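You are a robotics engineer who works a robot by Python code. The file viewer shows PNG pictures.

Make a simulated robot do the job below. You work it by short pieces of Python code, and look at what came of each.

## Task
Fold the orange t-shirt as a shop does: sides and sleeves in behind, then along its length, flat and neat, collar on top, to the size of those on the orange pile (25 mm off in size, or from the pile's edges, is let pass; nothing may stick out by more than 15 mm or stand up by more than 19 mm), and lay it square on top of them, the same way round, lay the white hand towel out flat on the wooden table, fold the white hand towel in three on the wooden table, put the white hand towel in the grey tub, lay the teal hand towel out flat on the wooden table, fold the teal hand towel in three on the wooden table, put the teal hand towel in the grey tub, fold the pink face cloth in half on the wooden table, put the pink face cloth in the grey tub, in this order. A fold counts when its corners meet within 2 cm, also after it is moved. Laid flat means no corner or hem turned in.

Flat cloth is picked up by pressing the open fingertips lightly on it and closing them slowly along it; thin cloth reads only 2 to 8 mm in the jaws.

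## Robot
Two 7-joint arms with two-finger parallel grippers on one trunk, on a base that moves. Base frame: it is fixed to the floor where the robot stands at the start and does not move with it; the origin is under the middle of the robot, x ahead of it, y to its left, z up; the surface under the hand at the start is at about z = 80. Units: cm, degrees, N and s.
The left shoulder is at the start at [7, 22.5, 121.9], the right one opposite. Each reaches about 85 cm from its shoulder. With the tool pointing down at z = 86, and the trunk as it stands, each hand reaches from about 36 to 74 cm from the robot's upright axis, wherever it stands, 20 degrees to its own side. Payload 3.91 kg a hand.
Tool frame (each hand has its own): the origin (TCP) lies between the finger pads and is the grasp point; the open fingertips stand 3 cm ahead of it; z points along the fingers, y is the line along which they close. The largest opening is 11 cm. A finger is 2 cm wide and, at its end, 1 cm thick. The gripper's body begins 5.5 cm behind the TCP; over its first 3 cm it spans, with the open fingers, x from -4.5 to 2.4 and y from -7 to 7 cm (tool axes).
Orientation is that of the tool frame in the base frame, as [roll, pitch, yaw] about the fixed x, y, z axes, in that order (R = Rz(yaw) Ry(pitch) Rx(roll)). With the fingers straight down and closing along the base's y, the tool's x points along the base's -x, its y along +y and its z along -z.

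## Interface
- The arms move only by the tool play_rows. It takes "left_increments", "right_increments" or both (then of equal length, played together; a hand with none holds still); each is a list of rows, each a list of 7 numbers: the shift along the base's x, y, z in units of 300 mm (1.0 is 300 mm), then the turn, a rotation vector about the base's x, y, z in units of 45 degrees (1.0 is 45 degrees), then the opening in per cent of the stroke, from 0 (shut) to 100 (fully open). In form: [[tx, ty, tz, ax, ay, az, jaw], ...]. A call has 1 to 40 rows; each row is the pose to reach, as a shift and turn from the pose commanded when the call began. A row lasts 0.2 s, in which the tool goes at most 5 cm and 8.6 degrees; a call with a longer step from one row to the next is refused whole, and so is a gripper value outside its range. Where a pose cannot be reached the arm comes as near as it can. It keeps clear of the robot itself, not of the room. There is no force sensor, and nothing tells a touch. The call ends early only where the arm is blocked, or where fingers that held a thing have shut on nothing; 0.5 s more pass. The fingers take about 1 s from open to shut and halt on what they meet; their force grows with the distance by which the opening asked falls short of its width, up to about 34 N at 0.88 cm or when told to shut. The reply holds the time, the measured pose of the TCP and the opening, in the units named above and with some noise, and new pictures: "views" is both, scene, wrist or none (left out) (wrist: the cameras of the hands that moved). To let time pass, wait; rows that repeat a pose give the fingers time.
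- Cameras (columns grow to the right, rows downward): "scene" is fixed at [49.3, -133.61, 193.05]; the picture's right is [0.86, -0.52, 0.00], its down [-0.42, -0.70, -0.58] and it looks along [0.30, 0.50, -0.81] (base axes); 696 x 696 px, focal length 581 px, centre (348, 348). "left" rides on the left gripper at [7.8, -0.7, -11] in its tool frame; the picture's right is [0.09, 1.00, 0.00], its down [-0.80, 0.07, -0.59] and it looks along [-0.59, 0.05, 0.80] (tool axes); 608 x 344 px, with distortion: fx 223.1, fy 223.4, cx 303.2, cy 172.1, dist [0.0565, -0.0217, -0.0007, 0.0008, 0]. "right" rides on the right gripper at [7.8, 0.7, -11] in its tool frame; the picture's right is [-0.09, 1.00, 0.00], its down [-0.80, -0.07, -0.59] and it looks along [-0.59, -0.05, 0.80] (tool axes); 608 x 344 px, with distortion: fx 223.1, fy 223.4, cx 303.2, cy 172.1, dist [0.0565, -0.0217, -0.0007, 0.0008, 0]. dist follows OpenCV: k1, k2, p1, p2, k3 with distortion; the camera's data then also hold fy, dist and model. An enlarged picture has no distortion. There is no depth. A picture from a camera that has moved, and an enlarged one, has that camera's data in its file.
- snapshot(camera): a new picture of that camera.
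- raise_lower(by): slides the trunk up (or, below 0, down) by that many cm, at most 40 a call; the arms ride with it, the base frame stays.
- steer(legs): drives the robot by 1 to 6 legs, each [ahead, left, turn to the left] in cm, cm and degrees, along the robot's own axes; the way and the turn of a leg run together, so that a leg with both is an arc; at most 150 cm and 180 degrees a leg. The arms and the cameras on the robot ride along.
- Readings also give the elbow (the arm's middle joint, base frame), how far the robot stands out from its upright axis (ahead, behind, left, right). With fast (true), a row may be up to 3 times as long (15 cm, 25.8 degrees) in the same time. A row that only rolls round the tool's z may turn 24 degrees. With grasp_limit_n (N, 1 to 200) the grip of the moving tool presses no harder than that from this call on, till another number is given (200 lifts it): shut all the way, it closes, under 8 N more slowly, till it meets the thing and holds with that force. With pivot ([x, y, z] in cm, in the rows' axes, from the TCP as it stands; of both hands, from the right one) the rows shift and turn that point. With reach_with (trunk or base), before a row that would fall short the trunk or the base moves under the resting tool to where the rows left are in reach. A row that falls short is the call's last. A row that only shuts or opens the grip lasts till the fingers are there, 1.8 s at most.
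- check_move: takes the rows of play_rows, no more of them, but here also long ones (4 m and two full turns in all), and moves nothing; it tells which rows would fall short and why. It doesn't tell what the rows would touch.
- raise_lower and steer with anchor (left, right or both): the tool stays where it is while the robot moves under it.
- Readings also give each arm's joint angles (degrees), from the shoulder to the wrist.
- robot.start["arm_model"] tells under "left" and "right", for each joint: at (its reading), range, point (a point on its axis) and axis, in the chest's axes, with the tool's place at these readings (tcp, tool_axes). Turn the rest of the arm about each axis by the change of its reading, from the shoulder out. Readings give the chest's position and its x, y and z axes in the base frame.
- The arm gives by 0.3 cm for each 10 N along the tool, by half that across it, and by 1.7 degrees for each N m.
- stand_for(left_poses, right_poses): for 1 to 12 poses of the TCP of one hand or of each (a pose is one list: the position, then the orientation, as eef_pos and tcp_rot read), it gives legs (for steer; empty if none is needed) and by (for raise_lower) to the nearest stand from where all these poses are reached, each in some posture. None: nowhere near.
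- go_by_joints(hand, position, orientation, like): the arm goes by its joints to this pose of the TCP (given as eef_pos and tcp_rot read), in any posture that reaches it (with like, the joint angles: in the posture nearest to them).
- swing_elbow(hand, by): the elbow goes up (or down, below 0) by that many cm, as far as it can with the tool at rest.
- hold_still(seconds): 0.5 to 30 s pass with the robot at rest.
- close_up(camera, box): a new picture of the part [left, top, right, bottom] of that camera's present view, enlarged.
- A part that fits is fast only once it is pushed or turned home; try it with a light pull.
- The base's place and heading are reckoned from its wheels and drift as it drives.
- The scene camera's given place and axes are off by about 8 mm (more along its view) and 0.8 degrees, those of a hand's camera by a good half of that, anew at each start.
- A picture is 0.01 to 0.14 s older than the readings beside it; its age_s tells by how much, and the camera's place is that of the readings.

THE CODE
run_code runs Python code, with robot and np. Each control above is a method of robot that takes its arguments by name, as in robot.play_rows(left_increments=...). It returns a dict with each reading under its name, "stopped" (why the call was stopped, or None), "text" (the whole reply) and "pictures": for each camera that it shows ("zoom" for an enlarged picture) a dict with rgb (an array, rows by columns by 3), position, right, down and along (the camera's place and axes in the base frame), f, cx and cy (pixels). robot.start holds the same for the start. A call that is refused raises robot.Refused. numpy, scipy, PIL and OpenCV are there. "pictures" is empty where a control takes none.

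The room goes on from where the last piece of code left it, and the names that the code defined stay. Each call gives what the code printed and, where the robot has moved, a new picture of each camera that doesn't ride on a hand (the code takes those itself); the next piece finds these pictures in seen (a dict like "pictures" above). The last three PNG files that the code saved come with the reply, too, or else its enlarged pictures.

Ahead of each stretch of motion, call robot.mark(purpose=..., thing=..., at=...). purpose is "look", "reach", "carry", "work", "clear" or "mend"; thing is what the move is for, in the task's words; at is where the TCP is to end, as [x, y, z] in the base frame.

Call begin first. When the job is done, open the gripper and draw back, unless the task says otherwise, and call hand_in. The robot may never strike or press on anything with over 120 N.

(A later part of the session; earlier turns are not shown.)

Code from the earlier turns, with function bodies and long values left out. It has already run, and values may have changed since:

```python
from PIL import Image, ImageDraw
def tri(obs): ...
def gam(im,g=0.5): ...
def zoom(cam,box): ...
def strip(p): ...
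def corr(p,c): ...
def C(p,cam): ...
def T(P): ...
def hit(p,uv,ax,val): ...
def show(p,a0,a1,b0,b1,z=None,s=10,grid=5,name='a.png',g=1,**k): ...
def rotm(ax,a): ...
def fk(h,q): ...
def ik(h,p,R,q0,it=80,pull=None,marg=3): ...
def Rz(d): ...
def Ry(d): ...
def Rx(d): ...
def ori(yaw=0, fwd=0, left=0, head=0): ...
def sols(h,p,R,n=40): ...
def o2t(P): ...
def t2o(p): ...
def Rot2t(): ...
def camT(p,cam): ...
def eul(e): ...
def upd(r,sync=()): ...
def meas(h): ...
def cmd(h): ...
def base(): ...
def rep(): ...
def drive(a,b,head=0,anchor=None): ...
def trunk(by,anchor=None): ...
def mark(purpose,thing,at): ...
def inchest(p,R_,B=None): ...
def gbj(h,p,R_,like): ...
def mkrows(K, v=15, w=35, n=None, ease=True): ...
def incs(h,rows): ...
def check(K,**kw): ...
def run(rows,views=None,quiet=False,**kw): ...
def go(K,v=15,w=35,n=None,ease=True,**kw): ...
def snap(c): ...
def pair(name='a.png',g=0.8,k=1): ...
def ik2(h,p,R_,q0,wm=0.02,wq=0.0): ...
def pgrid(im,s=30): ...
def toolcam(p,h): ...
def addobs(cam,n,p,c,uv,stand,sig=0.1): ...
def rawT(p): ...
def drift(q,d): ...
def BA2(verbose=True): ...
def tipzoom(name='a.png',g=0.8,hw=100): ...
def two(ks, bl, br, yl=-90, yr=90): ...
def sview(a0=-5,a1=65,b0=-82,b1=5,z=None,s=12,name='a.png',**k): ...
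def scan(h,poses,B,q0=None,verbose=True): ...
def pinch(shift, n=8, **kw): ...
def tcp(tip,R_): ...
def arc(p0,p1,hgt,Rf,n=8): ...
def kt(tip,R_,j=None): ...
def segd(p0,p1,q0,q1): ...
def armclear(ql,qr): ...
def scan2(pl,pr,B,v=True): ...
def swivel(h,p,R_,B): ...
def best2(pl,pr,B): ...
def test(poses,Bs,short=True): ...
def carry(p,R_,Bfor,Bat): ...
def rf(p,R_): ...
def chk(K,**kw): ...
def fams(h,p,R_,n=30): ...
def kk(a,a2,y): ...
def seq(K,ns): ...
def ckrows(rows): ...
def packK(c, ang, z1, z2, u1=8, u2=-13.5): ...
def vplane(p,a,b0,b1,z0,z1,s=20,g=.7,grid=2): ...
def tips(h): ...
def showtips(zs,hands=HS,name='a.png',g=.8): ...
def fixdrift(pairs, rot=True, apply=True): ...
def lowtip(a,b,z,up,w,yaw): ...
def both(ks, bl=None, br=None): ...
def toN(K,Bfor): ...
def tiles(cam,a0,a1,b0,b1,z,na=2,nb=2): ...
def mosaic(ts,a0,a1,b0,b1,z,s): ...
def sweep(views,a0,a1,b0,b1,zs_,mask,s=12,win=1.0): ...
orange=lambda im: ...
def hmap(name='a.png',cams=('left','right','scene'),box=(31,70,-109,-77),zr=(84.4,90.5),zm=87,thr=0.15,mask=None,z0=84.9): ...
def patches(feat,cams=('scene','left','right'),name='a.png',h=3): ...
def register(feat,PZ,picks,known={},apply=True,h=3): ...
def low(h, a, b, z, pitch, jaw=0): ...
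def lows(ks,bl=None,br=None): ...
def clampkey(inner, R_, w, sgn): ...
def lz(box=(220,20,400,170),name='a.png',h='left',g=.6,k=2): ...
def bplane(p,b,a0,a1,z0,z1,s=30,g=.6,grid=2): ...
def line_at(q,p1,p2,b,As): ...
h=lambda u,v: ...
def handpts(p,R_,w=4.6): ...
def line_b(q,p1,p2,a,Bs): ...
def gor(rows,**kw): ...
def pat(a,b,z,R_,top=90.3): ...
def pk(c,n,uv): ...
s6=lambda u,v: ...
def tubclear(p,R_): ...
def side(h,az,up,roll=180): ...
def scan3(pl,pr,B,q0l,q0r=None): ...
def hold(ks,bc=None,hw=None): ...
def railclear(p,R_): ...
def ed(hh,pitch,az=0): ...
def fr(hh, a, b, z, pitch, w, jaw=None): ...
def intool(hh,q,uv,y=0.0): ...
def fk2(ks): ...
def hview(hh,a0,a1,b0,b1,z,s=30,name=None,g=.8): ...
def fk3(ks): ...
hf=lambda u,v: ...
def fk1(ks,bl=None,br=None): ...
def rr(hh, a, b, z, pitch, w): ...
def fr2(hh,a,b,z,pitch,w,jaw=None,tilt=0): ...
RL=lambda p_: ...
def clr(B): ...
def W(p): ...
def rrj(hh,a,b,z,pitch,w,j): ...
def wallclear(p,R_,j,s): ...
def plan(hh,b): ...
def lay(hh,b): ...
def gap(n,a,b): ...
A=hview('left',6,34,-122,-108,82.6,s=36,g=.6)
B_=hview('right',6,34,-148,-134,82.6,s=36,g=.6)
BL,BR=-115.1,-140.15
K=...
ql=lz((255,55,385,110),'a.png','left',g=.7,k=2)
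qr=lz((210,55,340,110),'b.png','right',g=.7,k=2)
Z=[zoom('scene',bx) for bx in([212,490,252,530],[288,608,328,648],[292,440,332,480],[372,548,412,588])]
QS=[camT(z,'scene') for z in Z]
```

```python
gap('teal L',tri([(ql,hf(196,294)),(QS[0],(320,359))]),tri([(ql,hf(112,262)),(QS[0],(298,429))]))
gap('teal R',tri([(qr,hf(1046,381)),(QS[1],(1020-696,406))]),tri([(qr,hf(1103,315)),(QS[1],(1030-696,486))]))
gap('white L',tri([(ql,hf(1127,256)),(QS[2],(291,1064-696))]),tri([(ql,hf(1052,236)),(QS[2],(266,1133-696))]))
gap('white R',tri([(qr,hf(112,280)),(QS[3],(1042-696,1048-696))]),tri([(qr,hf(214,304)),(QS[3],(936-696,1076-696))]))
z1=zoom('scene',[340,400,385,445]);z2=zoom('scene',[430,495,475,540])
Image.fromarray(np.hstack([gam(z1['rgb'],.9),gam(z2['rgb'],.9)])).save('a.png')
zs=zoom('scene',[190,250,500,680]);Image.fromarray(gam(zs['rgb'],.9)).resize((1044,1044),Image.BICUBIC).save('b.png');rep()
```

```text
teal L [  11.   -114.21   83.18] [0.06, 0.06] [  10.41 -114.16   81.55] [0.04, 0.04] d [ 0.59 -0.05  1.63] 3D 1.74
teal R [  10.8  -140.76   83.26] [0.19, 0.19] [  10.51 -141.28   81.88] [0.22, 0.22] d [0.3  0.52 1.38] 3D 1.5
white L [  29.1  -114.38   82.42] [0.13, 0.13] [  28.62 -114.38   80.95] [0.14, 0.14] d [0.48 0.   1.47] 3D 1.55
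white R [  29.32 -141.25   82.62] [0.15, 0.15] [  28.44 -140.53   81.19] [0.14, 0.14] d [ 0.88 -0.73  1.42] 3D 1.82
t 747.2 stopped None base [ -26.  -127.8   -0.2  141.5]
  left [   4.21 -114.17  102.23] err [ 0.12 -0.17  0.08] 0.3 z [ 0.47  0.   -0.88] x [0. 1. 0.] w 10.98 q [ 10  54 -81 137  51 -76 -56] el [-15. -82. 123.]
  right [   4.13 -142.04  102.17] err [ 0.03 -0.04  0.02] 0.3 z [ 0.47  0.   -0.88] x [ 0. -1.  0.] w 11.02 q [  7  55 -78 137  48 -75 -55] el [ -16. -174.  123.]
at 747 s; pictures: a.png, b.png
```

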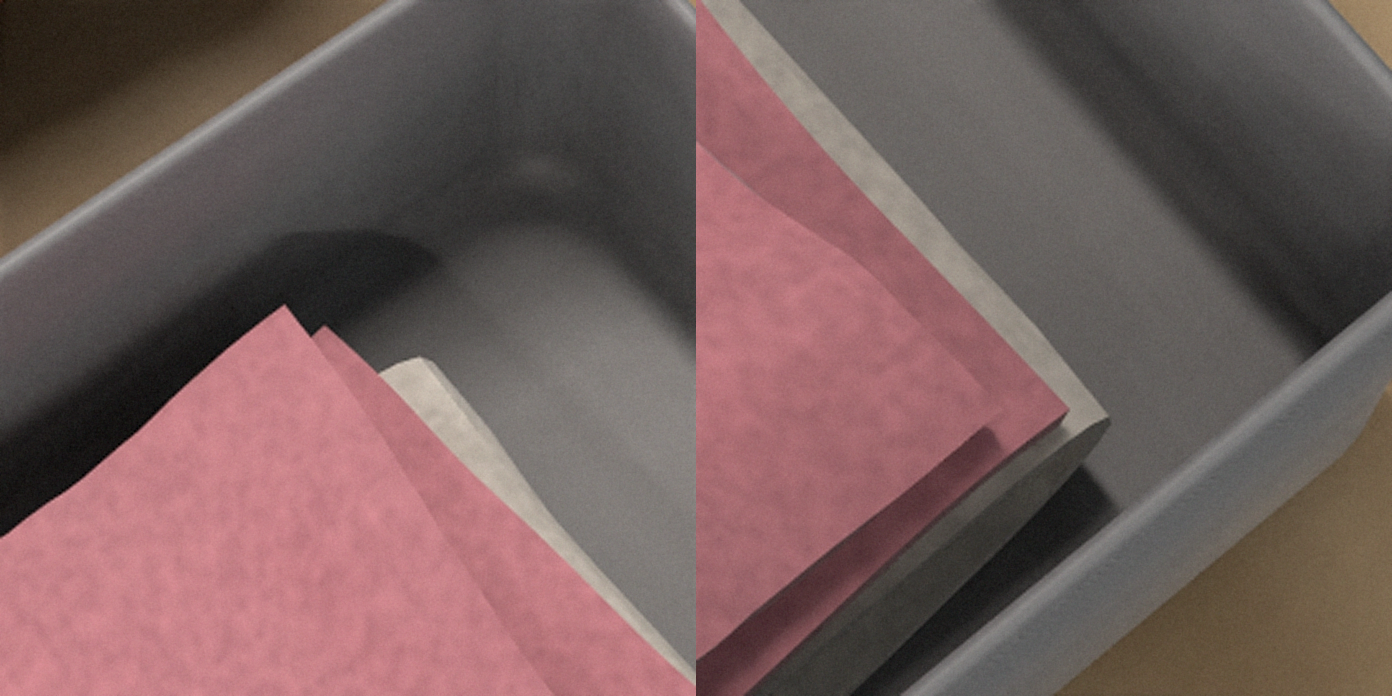

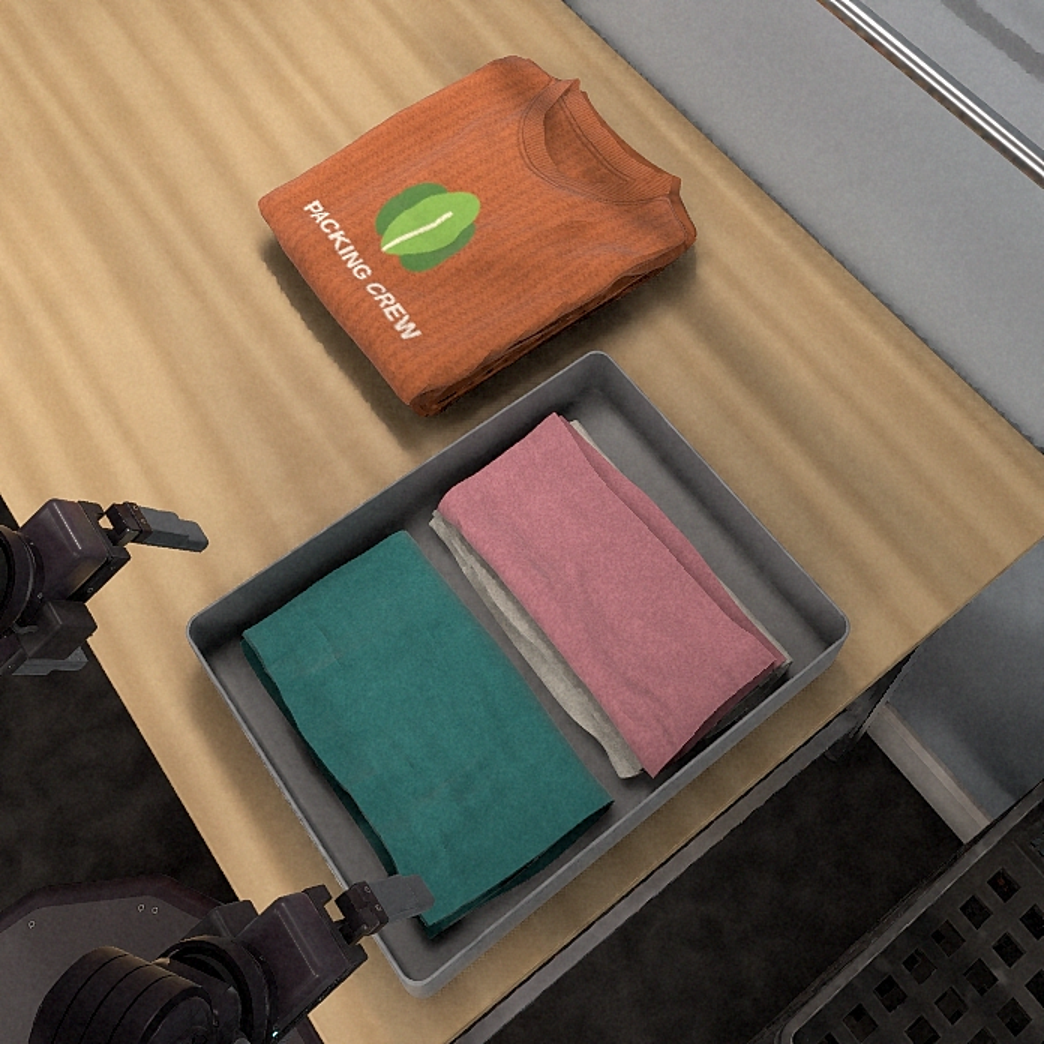

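Request:
hand_in()

```text
Handed in.
```

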